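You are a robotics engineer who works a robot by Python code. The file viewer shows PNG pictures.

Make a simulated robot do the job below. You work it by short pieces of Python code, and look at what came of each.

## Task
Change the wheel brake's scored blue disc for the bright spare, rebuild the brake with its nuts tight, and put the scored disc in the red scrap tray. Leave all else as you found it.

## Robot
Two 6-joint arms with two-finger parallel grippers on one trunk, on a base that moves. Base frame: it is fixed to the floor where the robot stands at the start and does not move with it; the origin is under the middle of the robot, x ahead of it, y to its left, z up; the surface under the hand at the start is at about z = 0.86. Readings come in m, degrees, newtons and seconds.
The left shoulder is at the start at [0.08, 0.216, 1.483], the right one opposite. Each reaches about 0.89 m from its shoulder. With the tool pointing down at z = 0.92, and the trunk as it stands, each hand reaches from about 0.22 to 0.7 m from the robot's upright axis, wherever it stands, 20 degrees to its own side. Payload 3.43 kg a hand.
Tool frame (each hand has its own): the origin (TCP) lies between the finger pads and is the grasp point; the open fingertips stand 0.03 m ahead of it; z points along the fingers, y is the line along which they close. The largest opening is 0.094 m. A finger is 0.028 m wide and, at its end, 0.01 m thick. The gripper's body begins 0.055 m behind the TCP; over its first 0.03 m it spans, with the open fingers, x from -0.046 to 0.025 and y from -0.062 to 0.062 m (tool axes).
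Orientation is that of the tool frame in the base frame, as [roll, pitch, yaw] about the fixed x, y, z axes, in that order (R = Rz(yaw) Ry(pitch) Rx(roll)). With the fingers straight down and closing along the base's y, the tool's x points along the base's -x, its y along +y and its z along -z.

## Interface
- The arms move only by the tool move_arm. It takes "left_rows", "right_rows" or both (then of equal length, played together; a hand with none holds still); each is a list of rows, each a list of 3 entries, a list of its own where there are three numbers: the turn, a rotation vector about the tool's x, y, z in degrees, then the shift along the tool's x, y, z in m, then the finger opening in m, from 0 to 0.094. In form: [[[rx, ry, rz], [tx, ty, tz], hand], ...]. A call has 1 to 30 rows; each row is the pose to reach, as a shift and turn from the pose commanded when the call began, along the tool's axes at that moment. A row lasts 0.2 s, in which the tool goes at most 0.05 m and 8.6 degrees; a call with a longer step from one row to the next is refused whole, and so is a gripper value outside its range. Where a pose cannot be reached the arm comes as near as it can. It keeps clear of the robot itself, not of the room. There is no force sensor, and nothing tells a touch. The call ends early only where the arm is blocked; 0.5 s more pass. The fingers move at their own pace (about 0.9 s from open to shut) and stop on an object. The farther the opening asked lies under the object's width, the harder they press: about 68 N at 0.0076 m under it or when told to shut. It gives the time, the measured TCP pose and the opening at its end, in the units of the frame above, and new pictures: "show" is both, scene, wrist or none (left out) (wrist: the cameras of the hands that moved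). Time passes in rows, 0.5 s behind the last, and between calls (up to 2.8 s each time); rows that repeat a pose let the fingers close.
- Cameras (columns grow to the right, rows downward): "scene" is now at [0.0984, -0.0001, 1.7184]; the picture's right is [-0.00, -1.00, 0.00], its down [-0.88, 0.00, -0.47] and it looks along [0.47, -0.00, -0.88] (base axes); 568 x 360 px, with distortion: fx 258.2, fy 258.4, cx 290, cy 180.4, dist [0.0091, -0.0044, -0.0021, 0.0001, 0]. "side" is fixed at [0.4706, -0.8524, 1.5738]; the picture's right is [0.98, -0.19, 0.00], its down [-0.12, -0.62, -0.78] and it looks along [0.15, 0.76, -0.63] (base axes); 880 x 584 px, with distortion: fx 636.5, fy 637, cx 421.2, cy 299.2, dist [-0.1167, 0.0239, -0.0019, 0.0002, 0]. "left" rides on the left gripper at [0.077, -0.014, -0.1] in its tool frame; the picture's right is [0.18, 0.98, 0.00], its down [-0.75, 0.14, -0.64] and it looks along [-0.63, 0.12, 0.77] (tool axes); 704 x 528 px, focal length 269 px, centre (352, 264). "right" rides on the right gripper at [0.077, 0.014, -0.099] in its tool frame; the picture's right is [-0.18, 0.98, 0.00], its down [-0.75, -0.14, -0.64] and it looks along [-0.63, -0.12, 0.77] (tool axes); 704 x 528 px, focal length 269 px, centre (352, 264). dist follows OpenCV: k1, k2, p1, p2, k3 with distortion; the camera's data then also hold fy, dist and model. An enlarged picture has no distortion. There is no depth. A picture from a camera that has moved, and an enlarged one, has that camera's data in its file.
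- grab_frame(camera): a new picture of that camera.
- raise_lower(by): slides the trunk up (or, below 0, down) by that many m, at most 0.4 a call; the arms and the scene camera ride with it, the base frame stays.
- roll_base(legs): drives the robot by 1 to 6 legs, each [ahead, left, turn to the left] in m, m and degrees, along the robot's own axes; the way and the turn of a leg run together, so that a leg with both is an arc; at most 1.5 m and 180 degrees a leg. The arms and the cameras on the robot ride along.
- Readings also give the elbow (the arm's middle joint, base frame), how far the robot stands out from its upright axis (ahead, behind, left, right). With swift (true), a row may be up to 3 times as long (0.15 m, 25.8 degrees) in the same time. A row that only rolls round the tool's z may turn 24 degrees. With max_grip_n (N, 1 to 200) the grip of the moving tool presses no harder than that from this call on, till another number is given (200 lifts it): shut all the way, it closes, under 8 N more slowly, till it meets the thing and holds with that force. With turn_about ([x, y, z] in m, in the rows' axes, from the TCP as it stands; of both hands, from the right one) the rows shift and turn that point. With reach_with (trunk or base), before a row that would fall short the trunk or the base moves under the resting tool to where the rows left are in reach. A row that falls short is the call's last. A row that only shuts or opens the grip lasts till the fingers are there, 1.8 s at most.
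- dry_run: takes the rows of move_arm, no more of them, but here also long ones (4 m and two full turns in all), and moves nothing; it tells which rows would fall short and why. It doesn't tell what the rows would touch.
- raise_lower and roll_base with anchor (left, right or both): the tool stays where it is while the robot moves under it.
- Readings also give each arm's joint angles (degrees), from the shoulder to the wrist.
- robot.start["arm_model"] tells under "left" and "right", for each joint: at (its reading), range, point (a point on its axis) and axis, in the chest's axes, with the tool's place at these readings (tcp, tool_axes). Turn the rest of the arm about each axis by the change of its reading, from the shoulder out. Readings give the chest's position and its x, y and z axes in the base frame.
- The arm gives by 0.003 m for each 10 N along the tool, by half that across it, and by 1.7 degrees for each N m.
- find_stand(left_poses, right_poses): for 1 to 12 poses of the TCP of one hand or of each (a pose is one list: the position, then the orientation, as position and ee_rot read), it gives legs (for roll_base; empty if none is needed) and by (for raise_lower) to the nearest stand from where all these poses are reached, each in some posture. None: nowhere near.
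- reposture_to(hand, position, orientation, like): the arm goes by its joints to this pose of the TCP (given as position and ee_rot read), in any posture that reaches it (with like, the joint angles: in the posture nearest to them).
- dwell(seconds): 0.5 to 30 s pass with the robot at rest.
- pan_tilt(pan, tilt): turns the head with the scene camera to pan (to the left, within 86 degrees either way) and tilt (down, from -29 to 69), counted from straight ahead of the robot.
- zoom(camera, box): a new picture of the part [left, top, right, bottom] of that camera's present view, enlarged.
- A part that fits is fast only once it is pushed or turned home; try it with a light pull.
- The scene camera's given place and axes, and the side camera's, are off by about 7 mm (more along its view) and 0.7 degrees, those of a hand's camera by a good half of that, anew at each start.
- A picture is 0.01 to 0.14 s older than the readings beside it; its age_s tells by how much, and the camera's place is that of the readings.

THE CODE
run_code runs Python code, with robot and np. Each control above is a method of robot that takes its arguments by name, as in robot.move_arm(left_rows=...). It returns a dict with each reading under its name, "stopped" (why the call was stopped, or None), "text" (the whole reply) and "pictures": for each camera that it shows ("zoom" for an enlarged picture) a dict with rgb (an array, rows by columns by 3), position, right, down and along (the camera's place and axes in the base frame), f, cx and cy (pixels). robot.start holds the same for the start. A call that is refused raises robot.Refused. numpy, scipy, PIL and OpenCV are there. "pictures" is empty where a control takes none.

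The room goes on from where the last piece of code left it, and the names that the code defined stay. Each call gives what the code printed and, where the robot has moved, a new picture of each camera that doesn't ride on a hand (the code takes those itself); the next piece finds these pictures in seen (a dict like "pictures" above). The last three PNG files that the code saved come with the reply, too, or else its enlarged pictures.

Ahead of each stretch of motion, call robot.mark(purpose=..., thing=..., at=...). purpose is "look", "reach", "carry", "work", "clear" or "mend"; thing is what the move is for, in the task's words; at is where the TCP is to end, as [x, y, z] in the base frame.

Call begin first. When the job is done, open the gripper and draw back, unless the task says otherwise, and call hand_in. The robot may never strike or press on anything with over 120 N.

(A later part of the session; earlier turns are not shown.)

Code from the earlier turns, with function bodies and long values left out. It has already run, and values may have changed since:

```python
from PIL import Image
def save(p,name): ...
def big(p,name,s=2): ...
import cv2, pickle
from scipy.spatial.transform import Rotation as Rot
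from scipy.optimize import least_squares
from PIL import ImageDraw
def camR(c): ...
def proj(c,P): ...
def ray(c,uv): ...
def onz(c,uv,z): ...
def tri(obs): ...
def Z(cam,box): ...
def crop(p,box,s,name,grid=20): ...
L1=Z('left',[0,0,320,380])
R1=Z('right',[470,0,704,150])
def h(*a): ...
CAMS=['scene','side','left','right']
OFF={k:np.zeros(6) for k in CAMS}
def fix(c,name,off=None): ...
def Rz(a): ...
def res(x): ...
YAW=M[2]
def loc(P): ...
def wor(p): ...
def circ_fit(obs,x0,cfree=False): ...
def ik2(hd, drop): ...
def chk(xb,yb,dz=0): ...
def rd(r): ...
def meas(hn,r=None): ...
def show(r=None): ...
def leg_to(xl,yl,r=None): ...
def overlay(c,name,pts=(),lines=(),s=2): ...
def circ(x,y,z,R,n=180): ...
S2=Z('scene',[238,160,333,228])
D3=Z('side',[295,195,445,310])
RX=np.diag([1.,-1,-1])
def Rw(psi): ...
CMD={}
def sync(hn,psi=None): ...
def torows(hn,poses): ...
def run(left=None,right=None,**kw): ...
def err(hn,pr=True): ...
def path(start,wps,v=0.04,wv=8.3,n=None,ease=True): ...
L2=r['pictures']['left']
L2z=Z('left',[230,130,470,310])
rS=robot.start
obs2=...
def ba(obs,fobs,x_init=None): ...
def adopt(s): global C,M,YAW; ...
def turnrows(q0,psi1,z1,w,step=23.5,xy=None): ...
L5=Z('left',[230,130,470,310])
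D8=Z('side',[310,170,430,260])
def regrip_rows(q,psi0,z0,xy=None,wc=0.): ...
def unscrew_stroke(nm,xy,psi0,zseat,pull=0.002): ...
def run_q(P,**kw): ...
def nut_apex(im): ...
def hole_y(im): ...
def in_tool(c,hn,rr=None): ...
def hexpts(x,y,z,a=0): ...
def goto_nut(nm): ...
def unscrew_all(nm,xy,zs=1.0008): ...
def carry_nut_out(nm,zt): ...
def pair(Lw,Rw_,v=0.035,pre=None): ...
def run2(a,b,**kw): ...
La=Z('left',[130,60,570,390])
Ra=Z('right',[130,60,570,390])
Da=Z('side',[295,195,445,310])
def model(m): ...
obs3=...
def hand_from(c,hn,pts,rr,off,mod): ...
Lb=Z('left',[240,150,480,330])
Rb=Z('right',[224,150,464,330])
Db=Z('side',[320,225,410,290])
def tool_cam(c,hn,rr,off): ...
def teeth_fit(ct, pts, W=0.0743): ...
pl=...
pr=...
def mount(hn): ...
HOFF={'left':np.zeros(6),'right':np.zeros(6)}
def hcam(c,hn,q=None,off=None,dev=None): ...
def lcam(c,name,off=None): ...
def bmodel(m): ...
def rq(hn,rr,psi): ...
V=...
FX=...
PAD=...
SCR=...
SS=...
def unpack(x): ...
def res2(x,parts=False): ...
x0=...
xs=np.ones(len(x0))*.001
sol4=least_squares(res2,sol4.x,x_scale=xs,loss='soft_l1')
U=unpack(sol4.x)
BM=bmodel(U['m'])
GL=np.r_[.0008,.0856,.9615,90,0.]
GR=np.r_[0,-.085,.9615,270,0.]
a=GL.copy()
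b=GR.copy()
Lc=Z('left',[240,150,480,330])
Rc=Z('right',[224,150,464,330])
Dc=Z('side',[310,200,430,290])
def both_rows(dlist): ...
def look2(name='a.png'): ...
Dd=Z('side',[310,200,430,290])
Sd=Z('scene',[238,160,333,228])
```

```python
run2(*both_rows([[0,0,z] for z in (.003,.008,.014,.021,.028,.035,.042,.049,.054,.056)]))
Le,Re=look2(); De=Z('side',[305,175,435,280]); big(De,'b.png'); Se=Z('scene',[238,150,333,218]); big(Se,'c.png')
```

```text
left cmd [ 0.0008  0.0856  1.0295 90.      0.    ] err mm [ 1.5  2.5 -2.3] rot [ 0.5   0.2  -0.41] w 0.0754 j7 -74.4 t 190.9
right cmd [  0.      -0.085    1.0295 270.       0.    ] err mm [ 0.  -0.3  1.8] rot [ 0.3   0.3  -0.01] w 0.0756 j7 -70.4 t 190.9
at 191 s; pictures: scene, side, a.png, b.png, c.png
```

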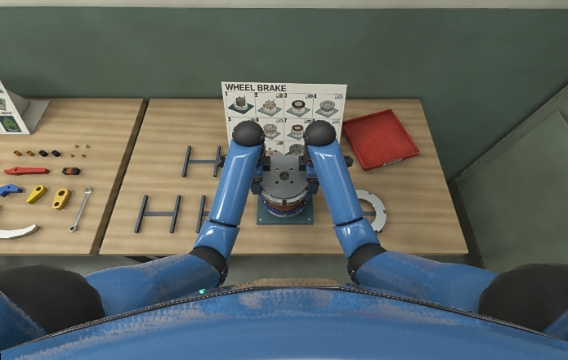

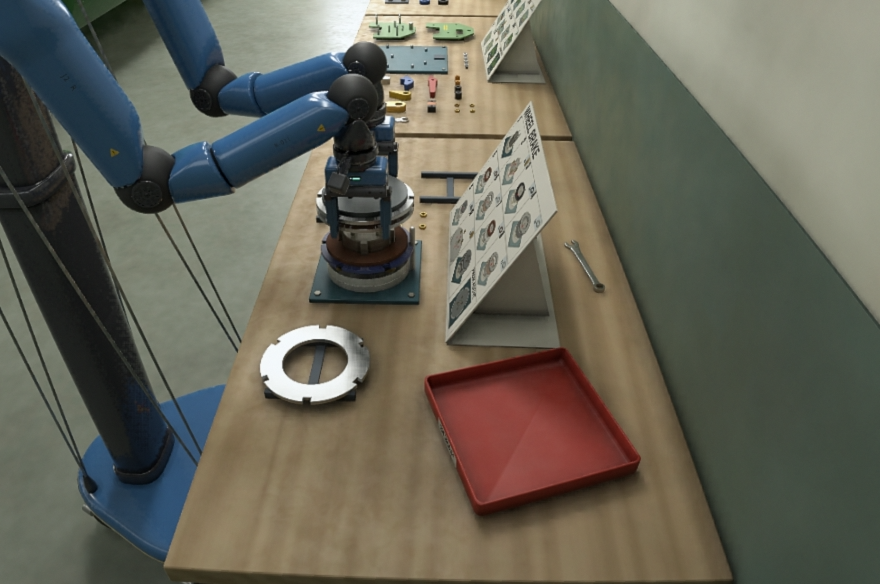

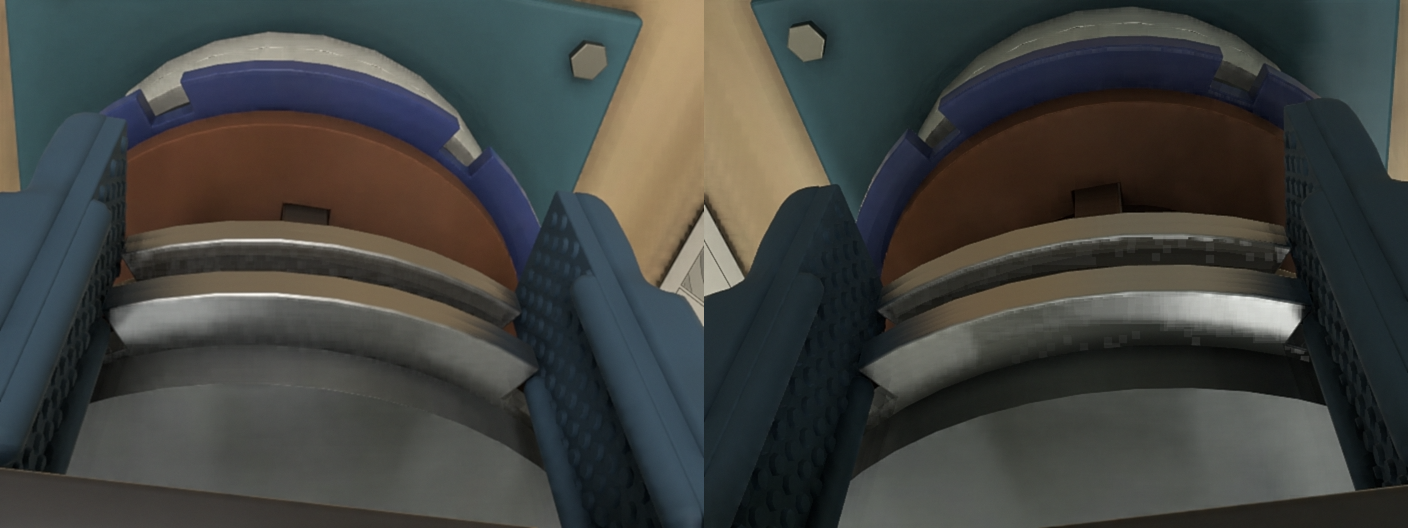

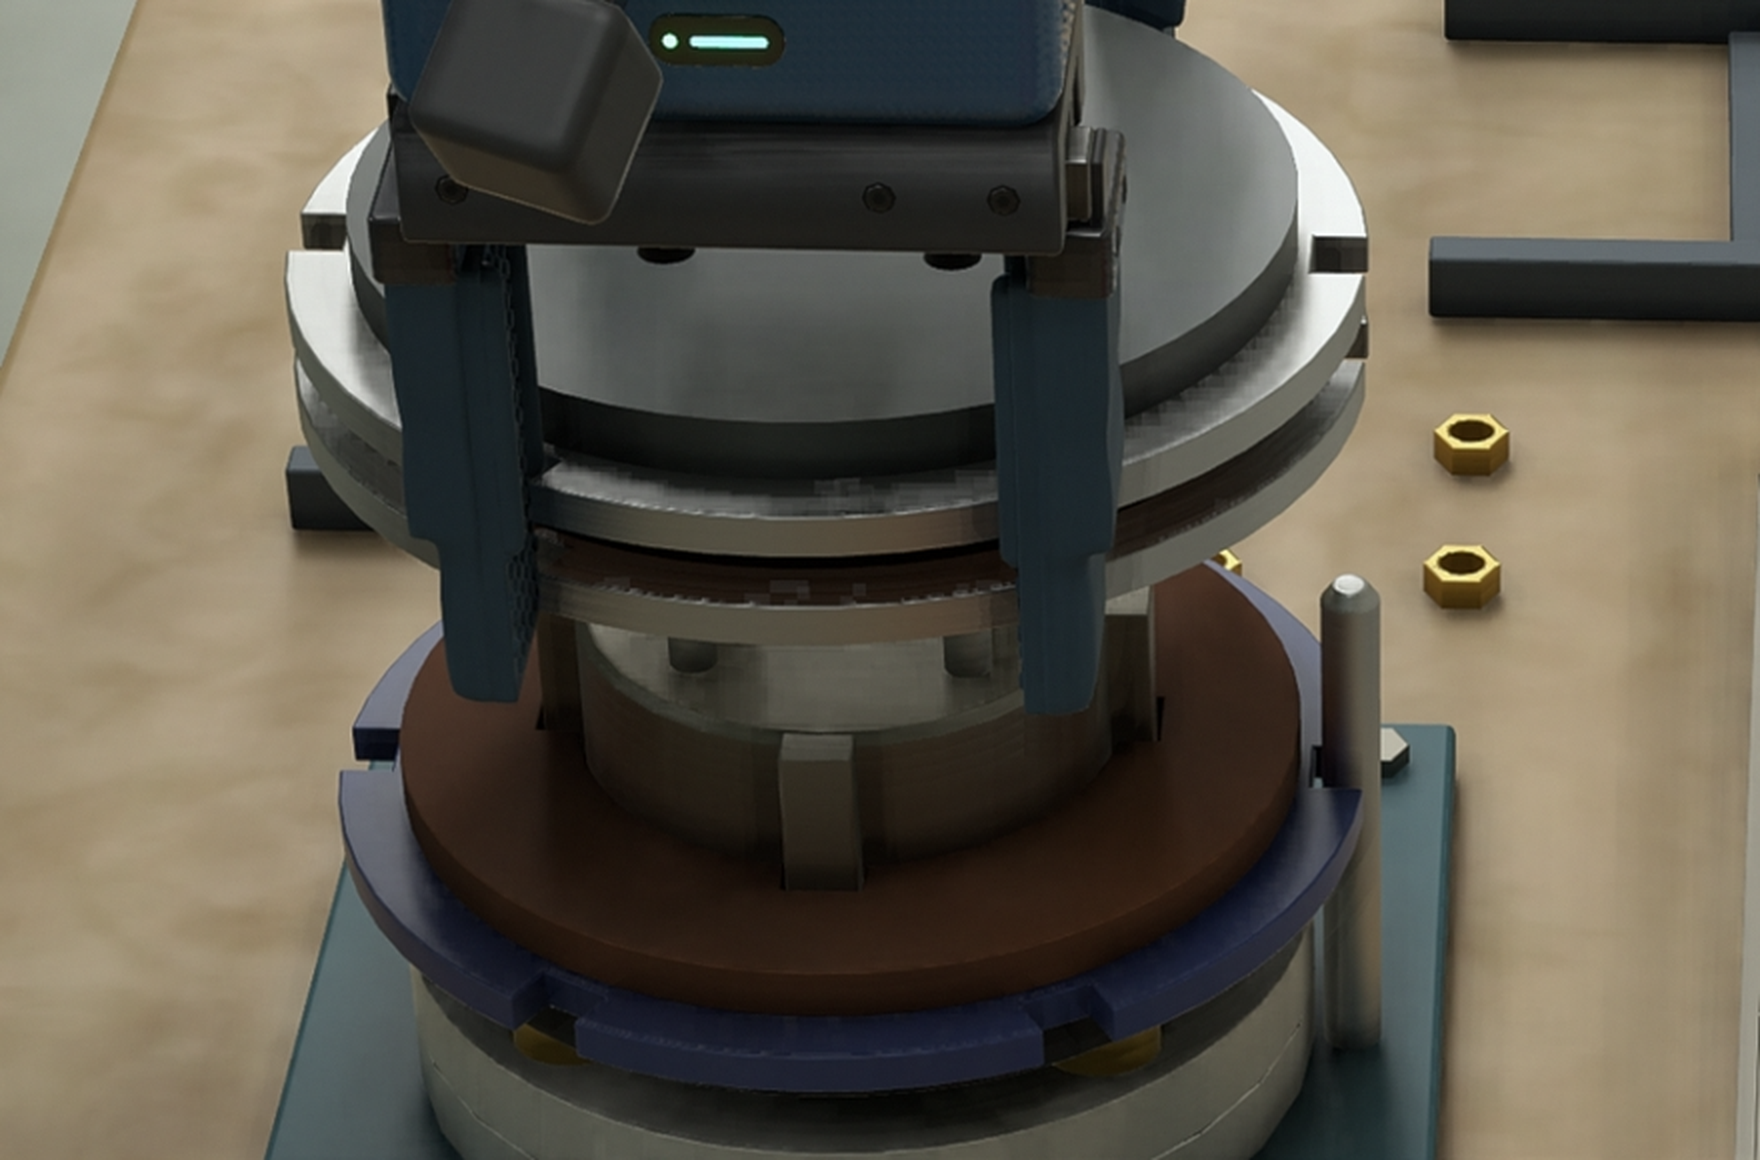

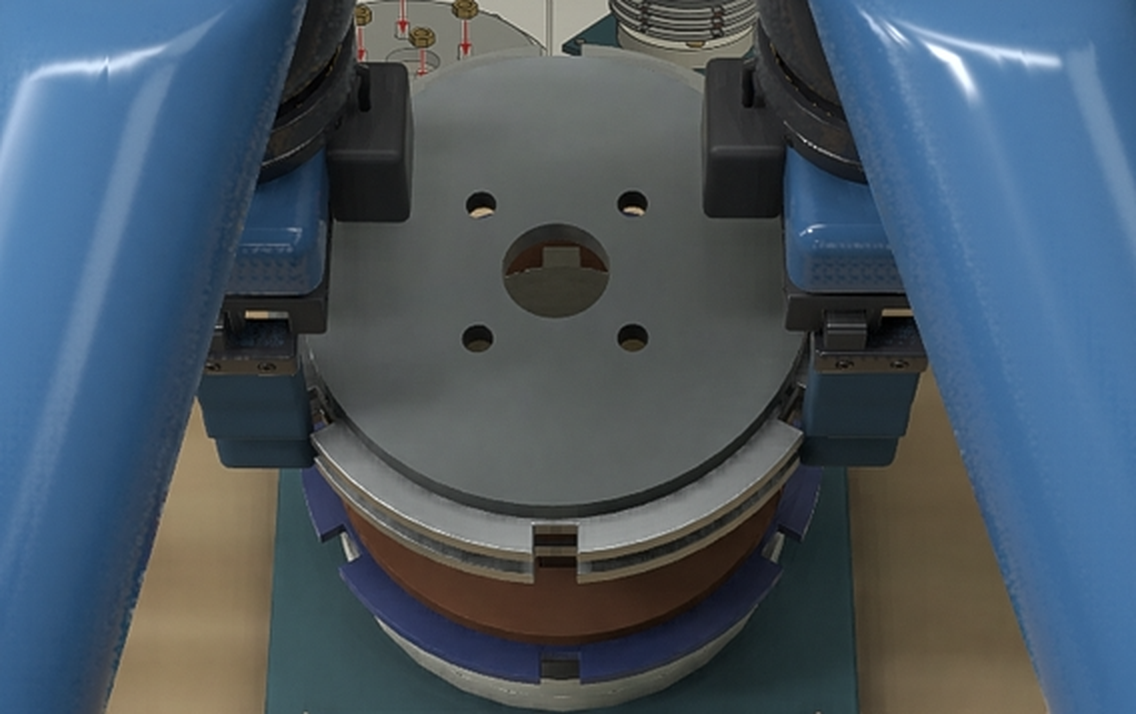

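```python
def both_path(wps,v=0.03):
    P=path(np.zeros(5),[np.r_[w,0,0] for w in wps],v=v); return [p[:3] for p in P]
dA=np.array([-.0595,.2367])
dz=0.9025-1.0295
D=both_path([[dA[0]*.15,.045,0],[dA[0]*.6,.14,-.005],[dA[0]*.95,.222,-.055],[dA[0],dA[1],dz+.016]],v=0.025)
D=[D[0]*0.35]+D+[np.r_[dA,dz+.009],np.r_[dA,dz+.004],np.r_[dA,dz+.001]]
print(len(D)); run2(*both_rows(D))
Lf,Rf=look2(); Df=Z('side',[300,150,430,250]); big(Df,'b.png'); Sf=Z('scene',[170,175,265,245]); big(Sf,'c.png')
```

```text
18
left cmd [-0.0587  0.3223  0.9035 90.      0.    ] err mm [ 1.   1.2 -1.4] rot [-0.1   0.2  -0.51] w 0.0754 j7 -109.5 t 194.9
right cmd [ -0.0595   0.1517   0.9035 270.       0.    ] err mm [-0.1  0.2 -1.7] rot [-0.3   0.2  -0.31] w 0.0756 j7 -42.1 t 194.9
at 195 s; pictures: scene, side, a.png, b.png, c.png
```

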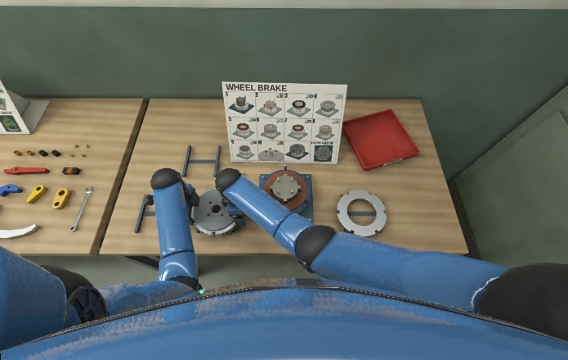

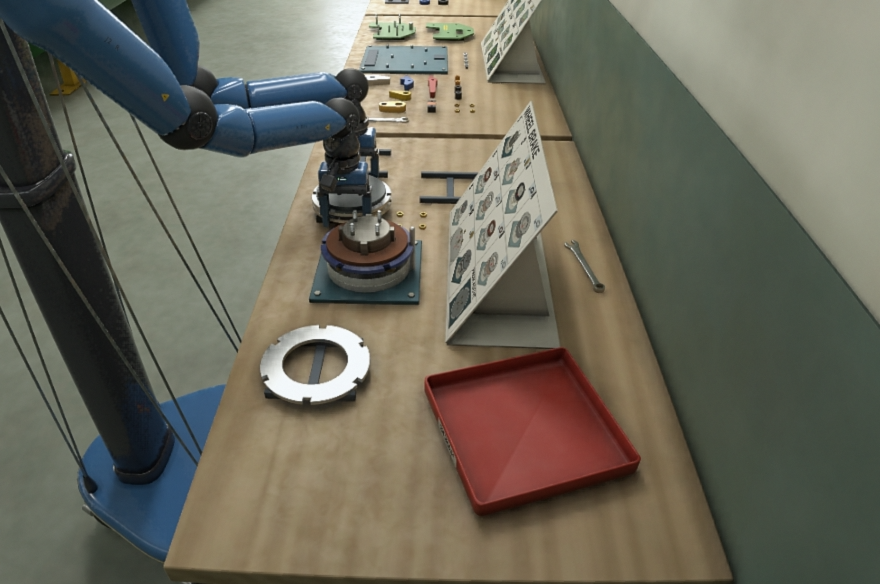

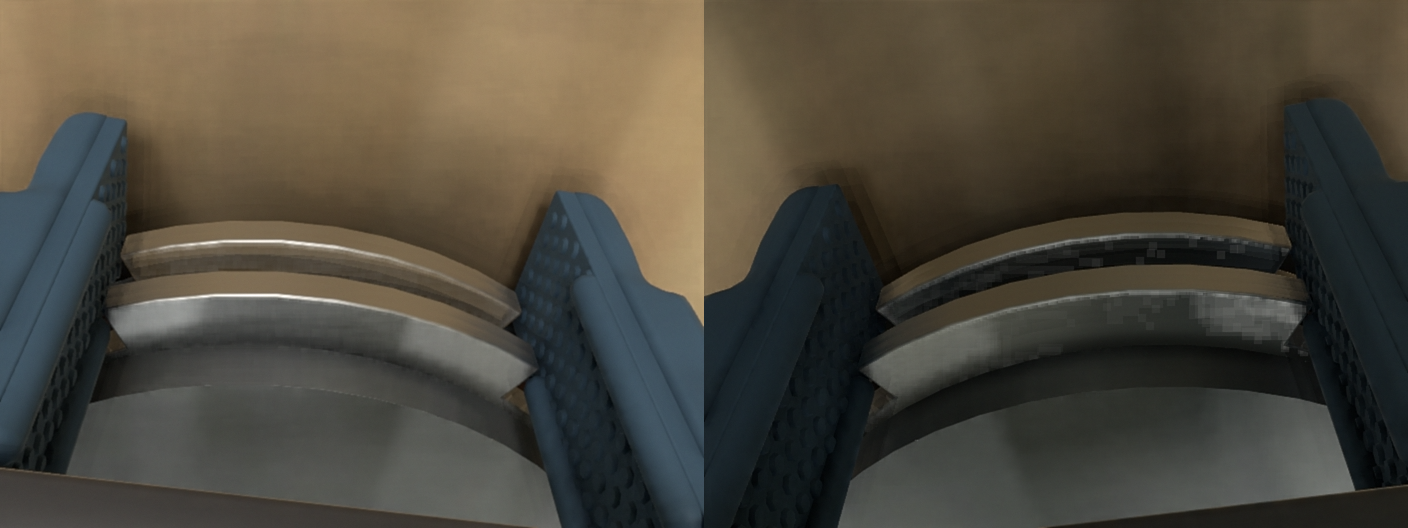

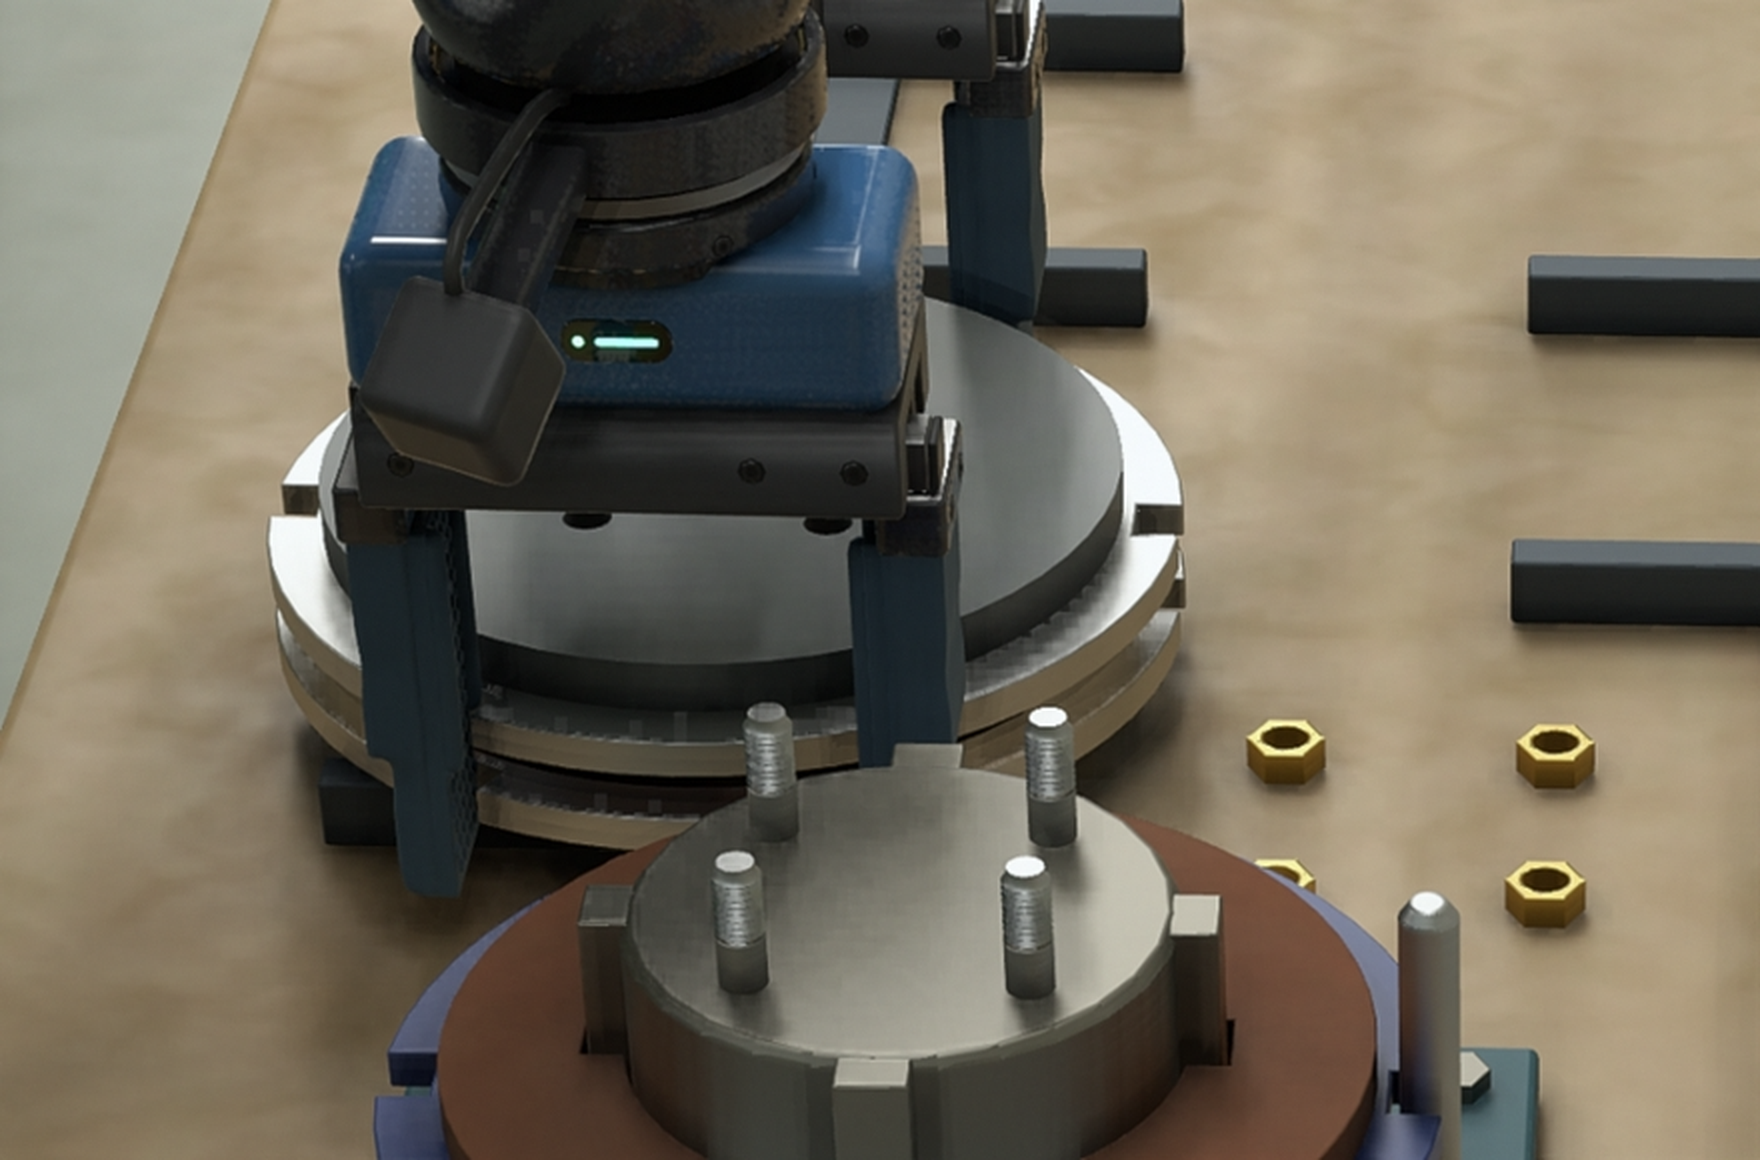

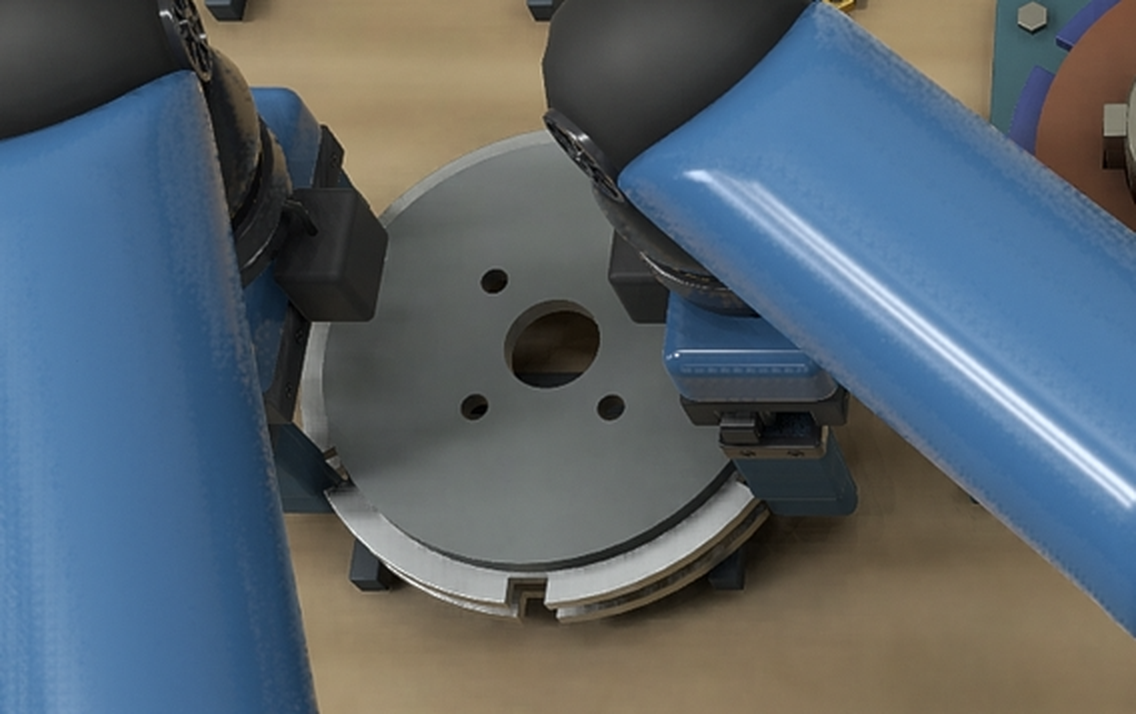

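```python
run2(*both_rows([[0,0,-.0015],[0,0,-.003]]))
Dg=Z('side',[300,150,430,250])
def shift(a,b,box):
    x0,y0,x1,y1=box; A=cv2.cvtColor(a['rgb'],cv2.COLOR_RGB2GRAY).astype(np.float32); B=cv2.cvtColor(b['rgb'],cv2.COLOR_RGB2GRAY).astype(np.float32)
    T=A[y0:y1,x0:x1]; m=40; X0,Y0=max(x0-m,0),max(y0-m,0); r=cv2.matchTemplate(B[Y0:y1+m,X0:x1+m],T,cv2.TM_CCOEFF_NORMED); _,s,_,(u,v)=cv2.minMaxLoc(r)
    def sub(a,b,c): return 0.5*(a-c)/(a-2*b+c) if a-2*b+c else 0
    du=sub(*r[v,u-1:u+2]) if 0<u<r.shape[1]-1 else 0; dv=sub(*r[v-1:v+2,u]) if 0<v<r.shape[0]-1 else 0
    return np.array([u+du+X0-x0,v+dv+Y0-y0,s]).round(2)
print(Dg['f'],'notch far',shift(Df,Dg,(555,235,600,285)),'notch near',shift(Df,Dg,(128,230,170,280)),'right body',shift(Df,Dg,(360,220,440,250)),'left body',shift(Df,Dg,(415,5,490,35)))
save(Dg,'a.png')
```

```text
left cmd [-0.0587  0.3223  0.9005 90.      0.    ] err mm [1.  2.5 0.5] rot [ 0.    0.   -0.31] w 0.0754 j7 -109.4 t 195.5
right cmd [ -0.0595   0.1517   0.9005 270.       0.    ] err mm [0.7 1.1 1. ] rot [ 0.    0.1  -0.11] w 0.0756 j7 -42.3 t 195.5
3645.9 notch far [0.42 1.76 0.98] notch near [0.9  3.38 0.99] right body [1.14 3.9  0.99] left body [-0.56  1.81  0.98]
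at 196 s; pictures: scene, side, a.png
```

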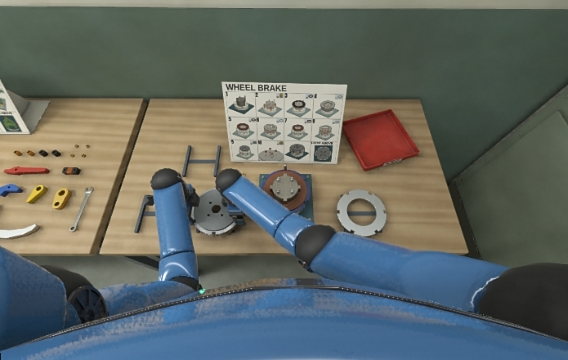

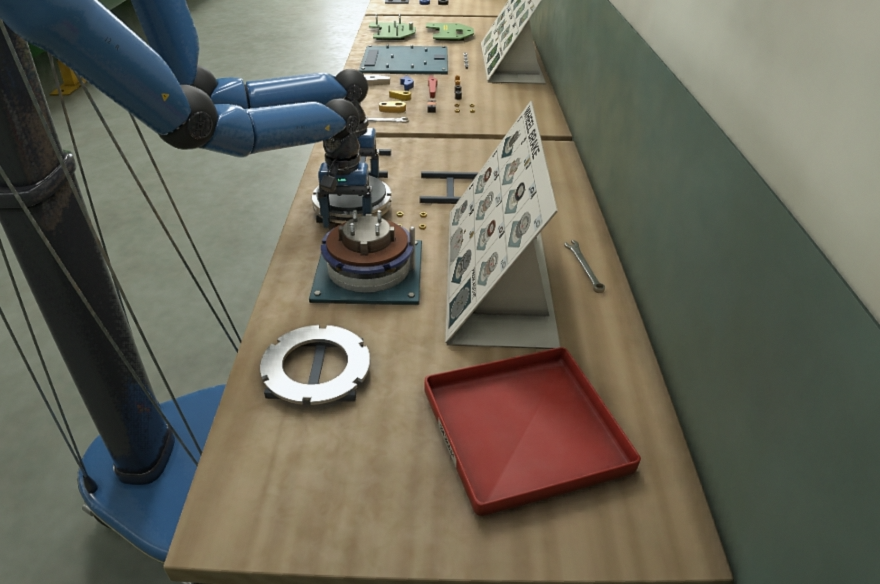

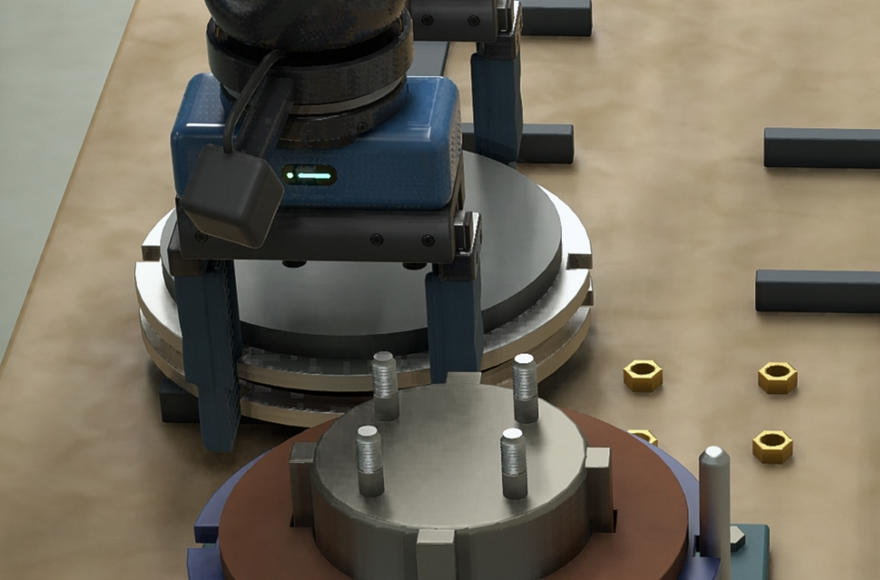

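```python
PACK_L=CMD['left'].copy(); PACK_R=CMD['right'].copy()
robot.mark(purpose='clear',thing='upper disc pack',at=wor([-.0587,.333,.903])[0].tolist())
a=CMD['left'].copy(); b=CMD['right'].copy(); a[4]=b[4]=.081
run2([a,a+[0,.005,0,0,0],a+[0,.010,.002,0,0]],[b,b+[0,-.005,0,0,0],b+[0,-.010,.002,0,0]])
Lg,Rg=look2('c.png'); qg=(CMD['left'].copy(),CMD['right'].copy())
robot.mark(purpose='reach',thing='lower stator',at=wor([0,.095,.958])[0].tolist())
a,b=pair([[-.058,.335,.935,90,.078],[-.05,.30,1.01,90,.07],[-.015,.16,1.022,90,.06],[.0006,.102,1.0,90,.06],[.0006,.094,.966,90,.06],[.0006,.092,.958,90,.06]],
         [[-.059,.139,.935,270,.078],[-.052,.115,1.015,270,.07],[-.015,-.03,1.027,270,.06],[.0002,-.1,1.005,270,.06],[.0002,-.094,.966,270,.06],[.0002,-.0914,.958,270,.06]],v=0.04)
print(np.array(b).round(3))
run2(a,b)
Lh,Rh=look2(); Dh=Z('side',[310,210,430,295]); big(Dh,'b.png')
```

```text
left cmd [-0.0587  0.3323  0.9025 90.      0.081 ] err mm [ 0.2  1.2 -0.7] rot [ 0.2  -0.1   0.19] w 0.0806 j7 -110.3 t 197.6
right cmd [ -0.0595   0.1417   0.9025 270.       0.081 ] err mm [0.9 0.3 1.5] rot [ 0.    0.1  -0.11] w 0.0807 j7 -43.0 t 197.6
[[ -0.059   0.14    0.922 270.      0.079]
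 [ -0.058   0.135   0.961 270.      0.076]
 [ -0.055   0.125   0.999 270.      0.072]
 [ -0.047   0.096   1.019 270.      0.067]
 [ -0.037   0.058   1.024 270.      0.064]
 [ -0.027   0.02    1.026 270.      0.062]
 [ -0.018  -0.018   1.027 270.      0.06 ]
 [ -0.009  -0.056   1.024 270.      0.06 ]
 [ -0.001  -0.093   1.013 270.      0.06 ]
 [  0.     -0.096   0.977 270.      0.06 ]
 [  0.     -0.091   0.958 270.      0.06 ]]
left cmd [ 0.0006  0.092   0.958  90.      0.06  ] err mm [ 0.2  0.9 -2.4] rot [-0.   -0.1  -0.01] w 0.0601 j7 -75.0 t 200.7
right cmd [  0.0002  -0.0914   0.958  270.       0.06  ] err mm [-0.2 -0.2 -0.6] rot [ 0.1  -0.   -0.01] w 0.0598 j7 -71.5 t 200.7
at 201 s; pictures: scene, side, c.png, a.png, b.png
```

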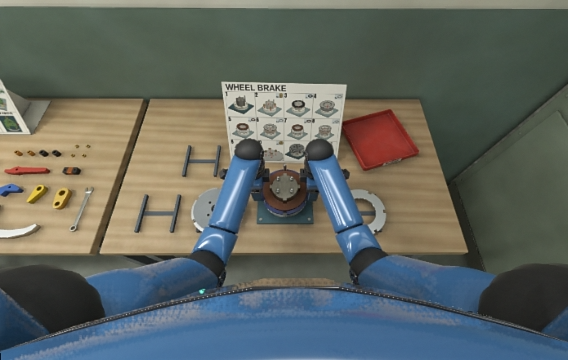

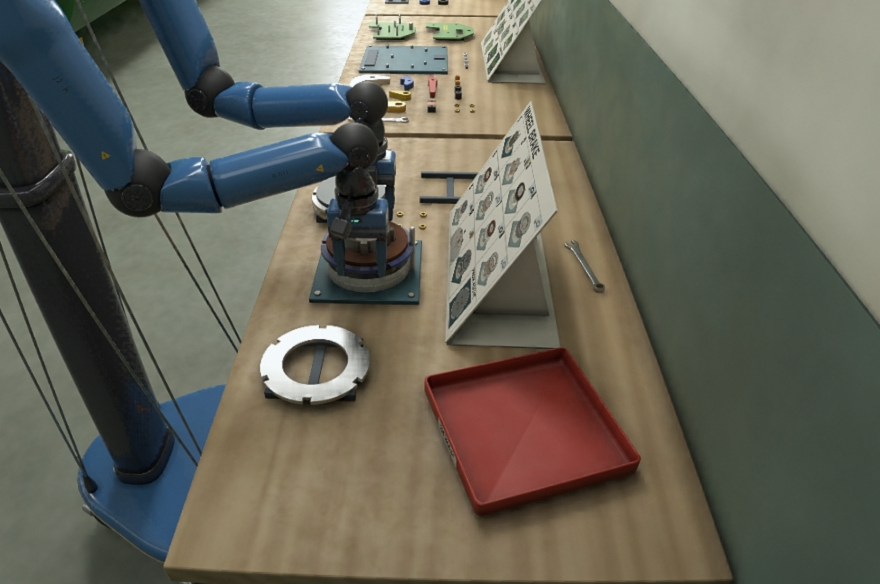

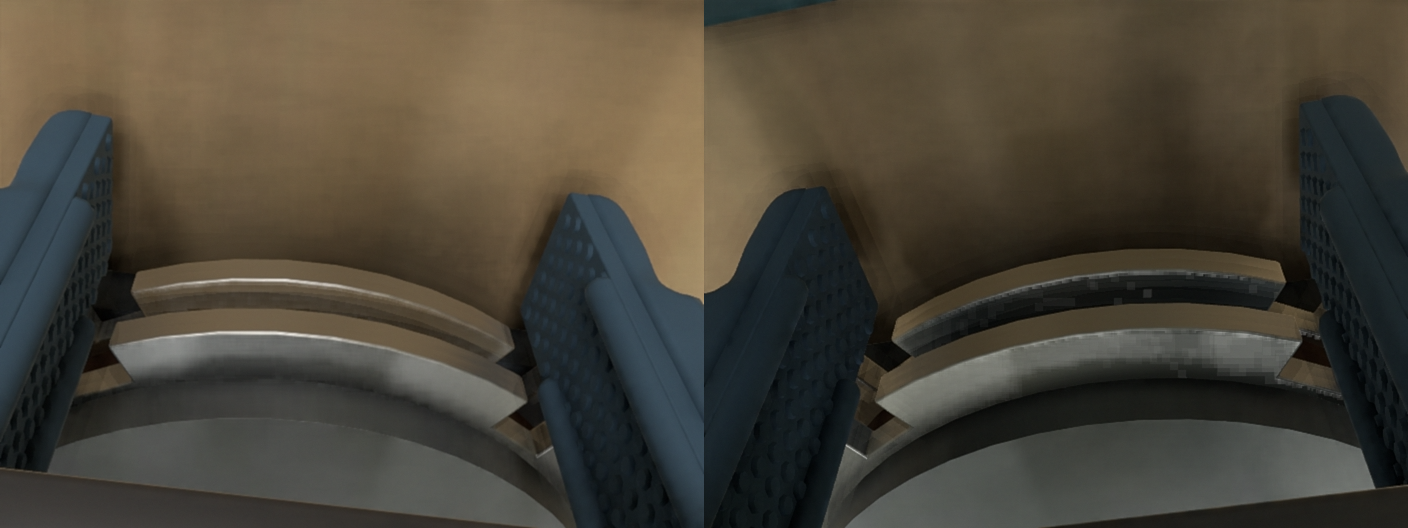

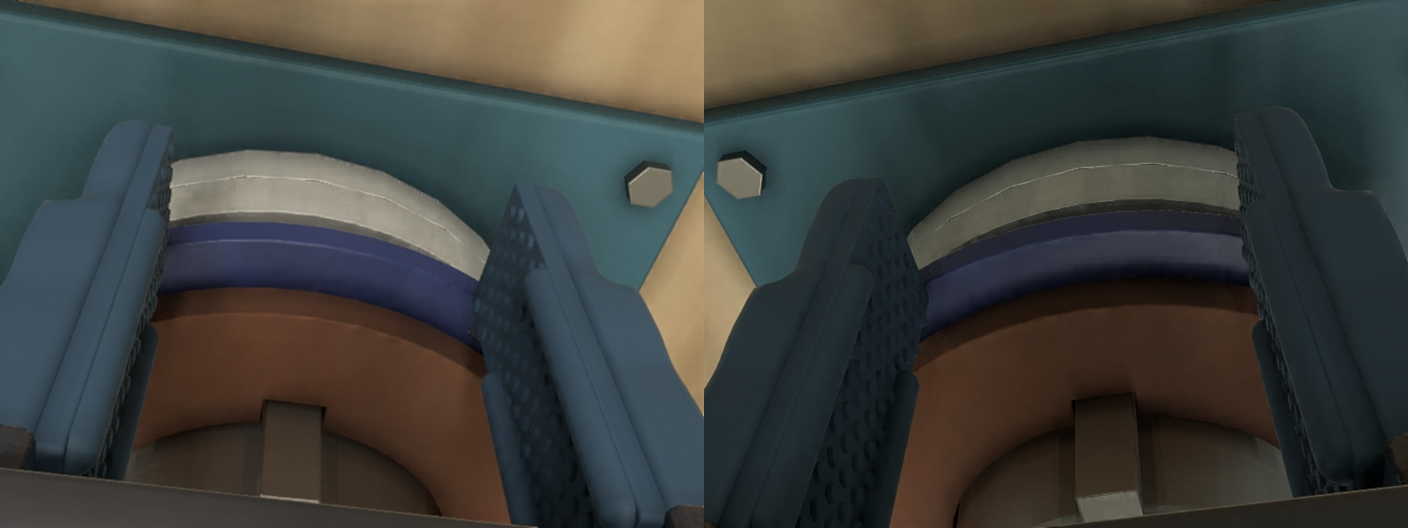

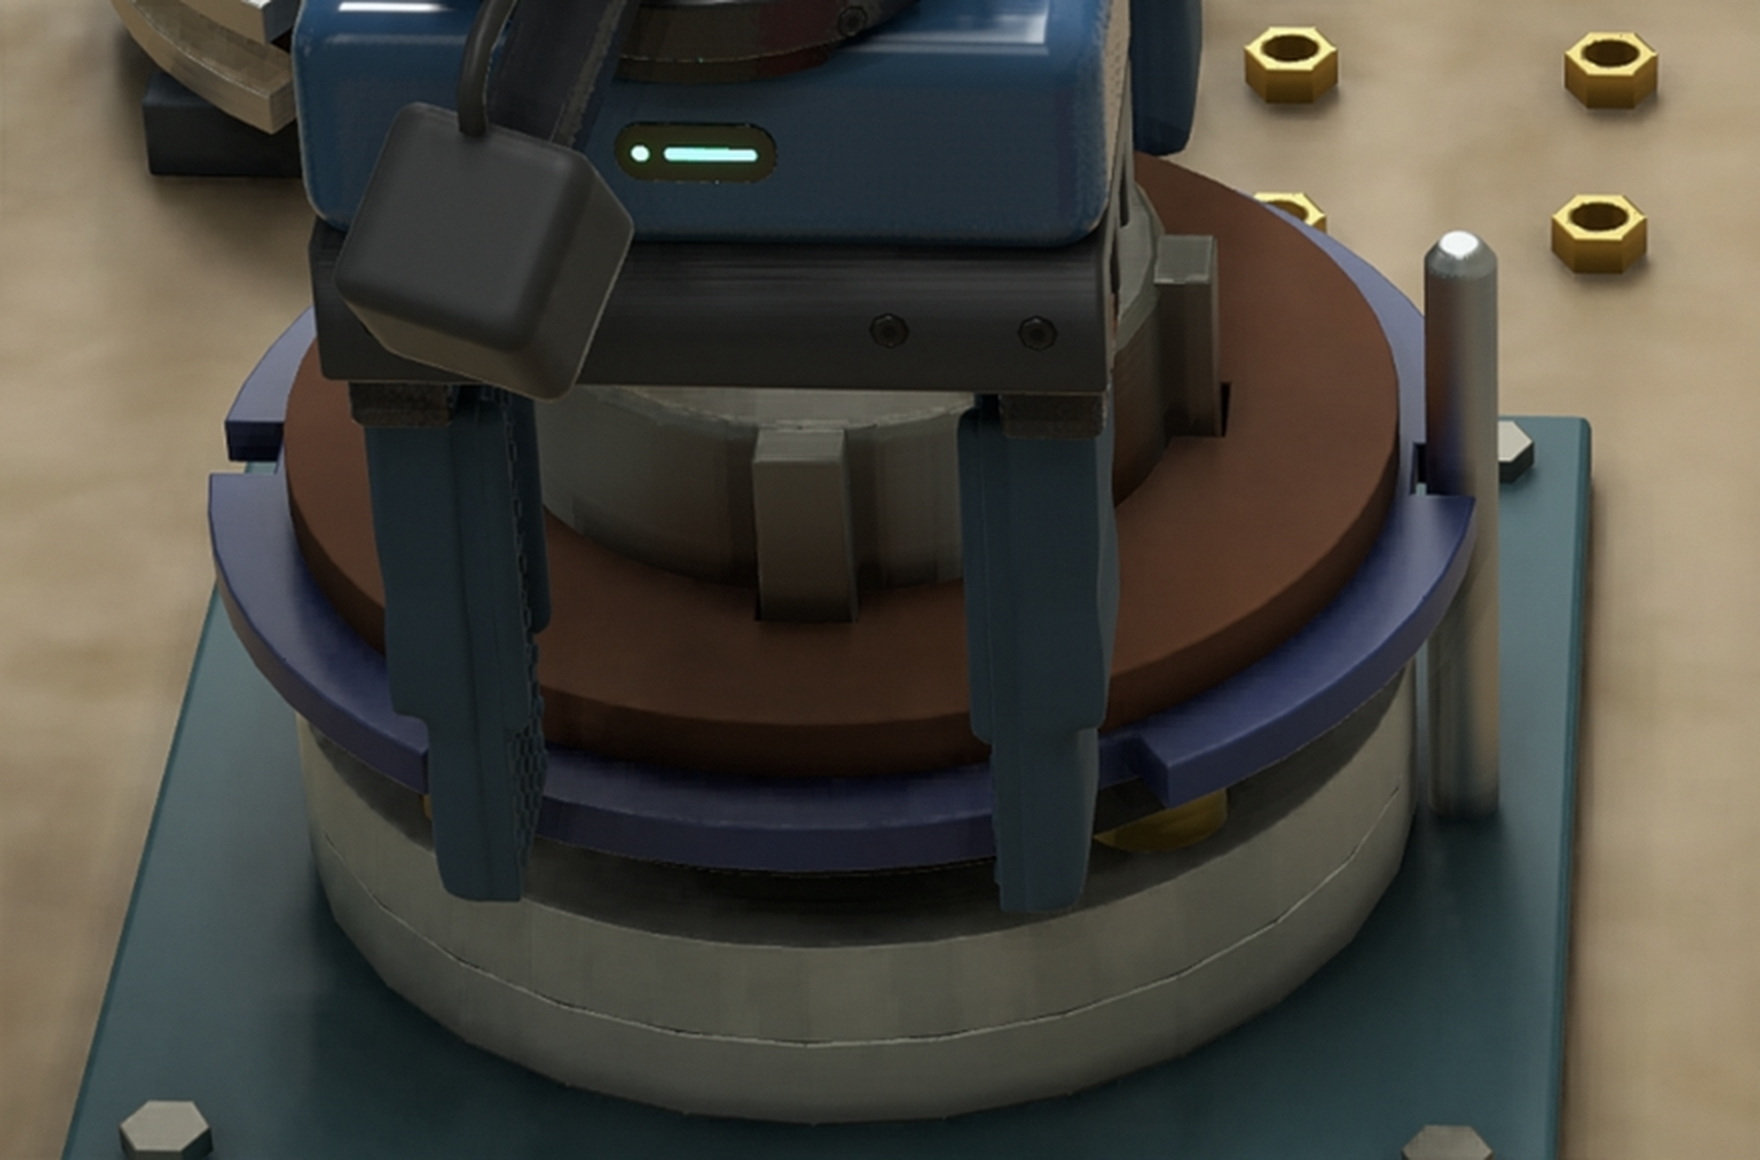

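```python
def lcirc(x,y,z,R,n=360):
    a=np.linspace(0,2*np.pi,n,endpoint=False); return np.stack([x+R*np.cos(a),y+R*np.sin(a),z+0*a],1)
def draw(c,pts=(),lines=(),s=2):
    im=Image.fromarray(c['rgb']); im=im.resize((im.width*s,im.height*s),Image.LANCZOS); d=ImageDraw.Draw(im)
    for P in pts:
        u,v=proj(c,P)[0]*s; d.line([u-5,v,u+5,v],fill=(255,0,0)); d.line([u,v-5,u,v+5],fill=(255,0,0))
    for Ln in lines:
        for u,v in proj(c,Ln)*s: d.rectangle([u-.5,v-.5,u+.5,v+.5],fill=(0,255,0))
    return im
c0=U['m'][:2]
lines=[lcirc(*c0,.9255,.0858),lcirc(*c0,.919,.0858),lcirc(*c0,.935,.0760),lcirc(*c0,.9255,.0760)]
draw(hcam(Lh,'left',CMD['left']),[BM['bFL']],lines).save('a.png'); draw(hcam(Rh,'right',CMD['right']),[BM['bFR']],lines).save('b.png')
def tool_pts(q,T): return q[:3]+np.atleast_2d(T)@(Rz(q[3])@RX).T
sx,sa,sb,sz=U['scr']; SCRW=np.array([[sx,-sa,sz],[sx,-sb,sz]])
dh=lcam(Dh,'side'); print(proj(dh,tool_pts(CMD['right'],SCRW))*2,'seen (888,330),(1037,332)', dh['f']/1.0)
P=onz(dh,np.array([(755,621),(858,623),(1226,437),(1231,382),(1165,436)])/2,.935); print(P*1000)
P=onz(dh,np.array([(753,462),(842,464),(1211,283),(1216,237),(1158,281)])/2,.9595); print(P*1000)
P=onz(dh,np.array([(285,450),(1398,440),(780,722),(1200,648),(560,690)])/2,.935); print(np.hypot(*(P[:,:2]-c0).T)*1000)
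```

```text
[[ 897.2071  326.2821]
 [1045.8193  328.961 ]] seen (888,330),(1037,332) 4324.7
[[ -6.4202 -51.662  935.    ]
 [  7.1626 -51.6813 935.    ]
 [ 53.0201  -6.0221 935.    ]
 [ 52.9261   7.5522 935.    ]
 [ 44.739   -6.0494 935.    ]]
[[ -5.4256 -50.7889 959.5   ]
 [  6.1669 -50.8753 959.5   ]
 [ 51.5076  -5.8701 959.5   ]
 [ 51.5083   5.6121 959.5   ]
 [ 44.3875  -5.6105 959.5   ]]
[75.463  76.3194 74.6674 76.6871 74.9157]
at 201 s; pictures: a.png, b.png
```

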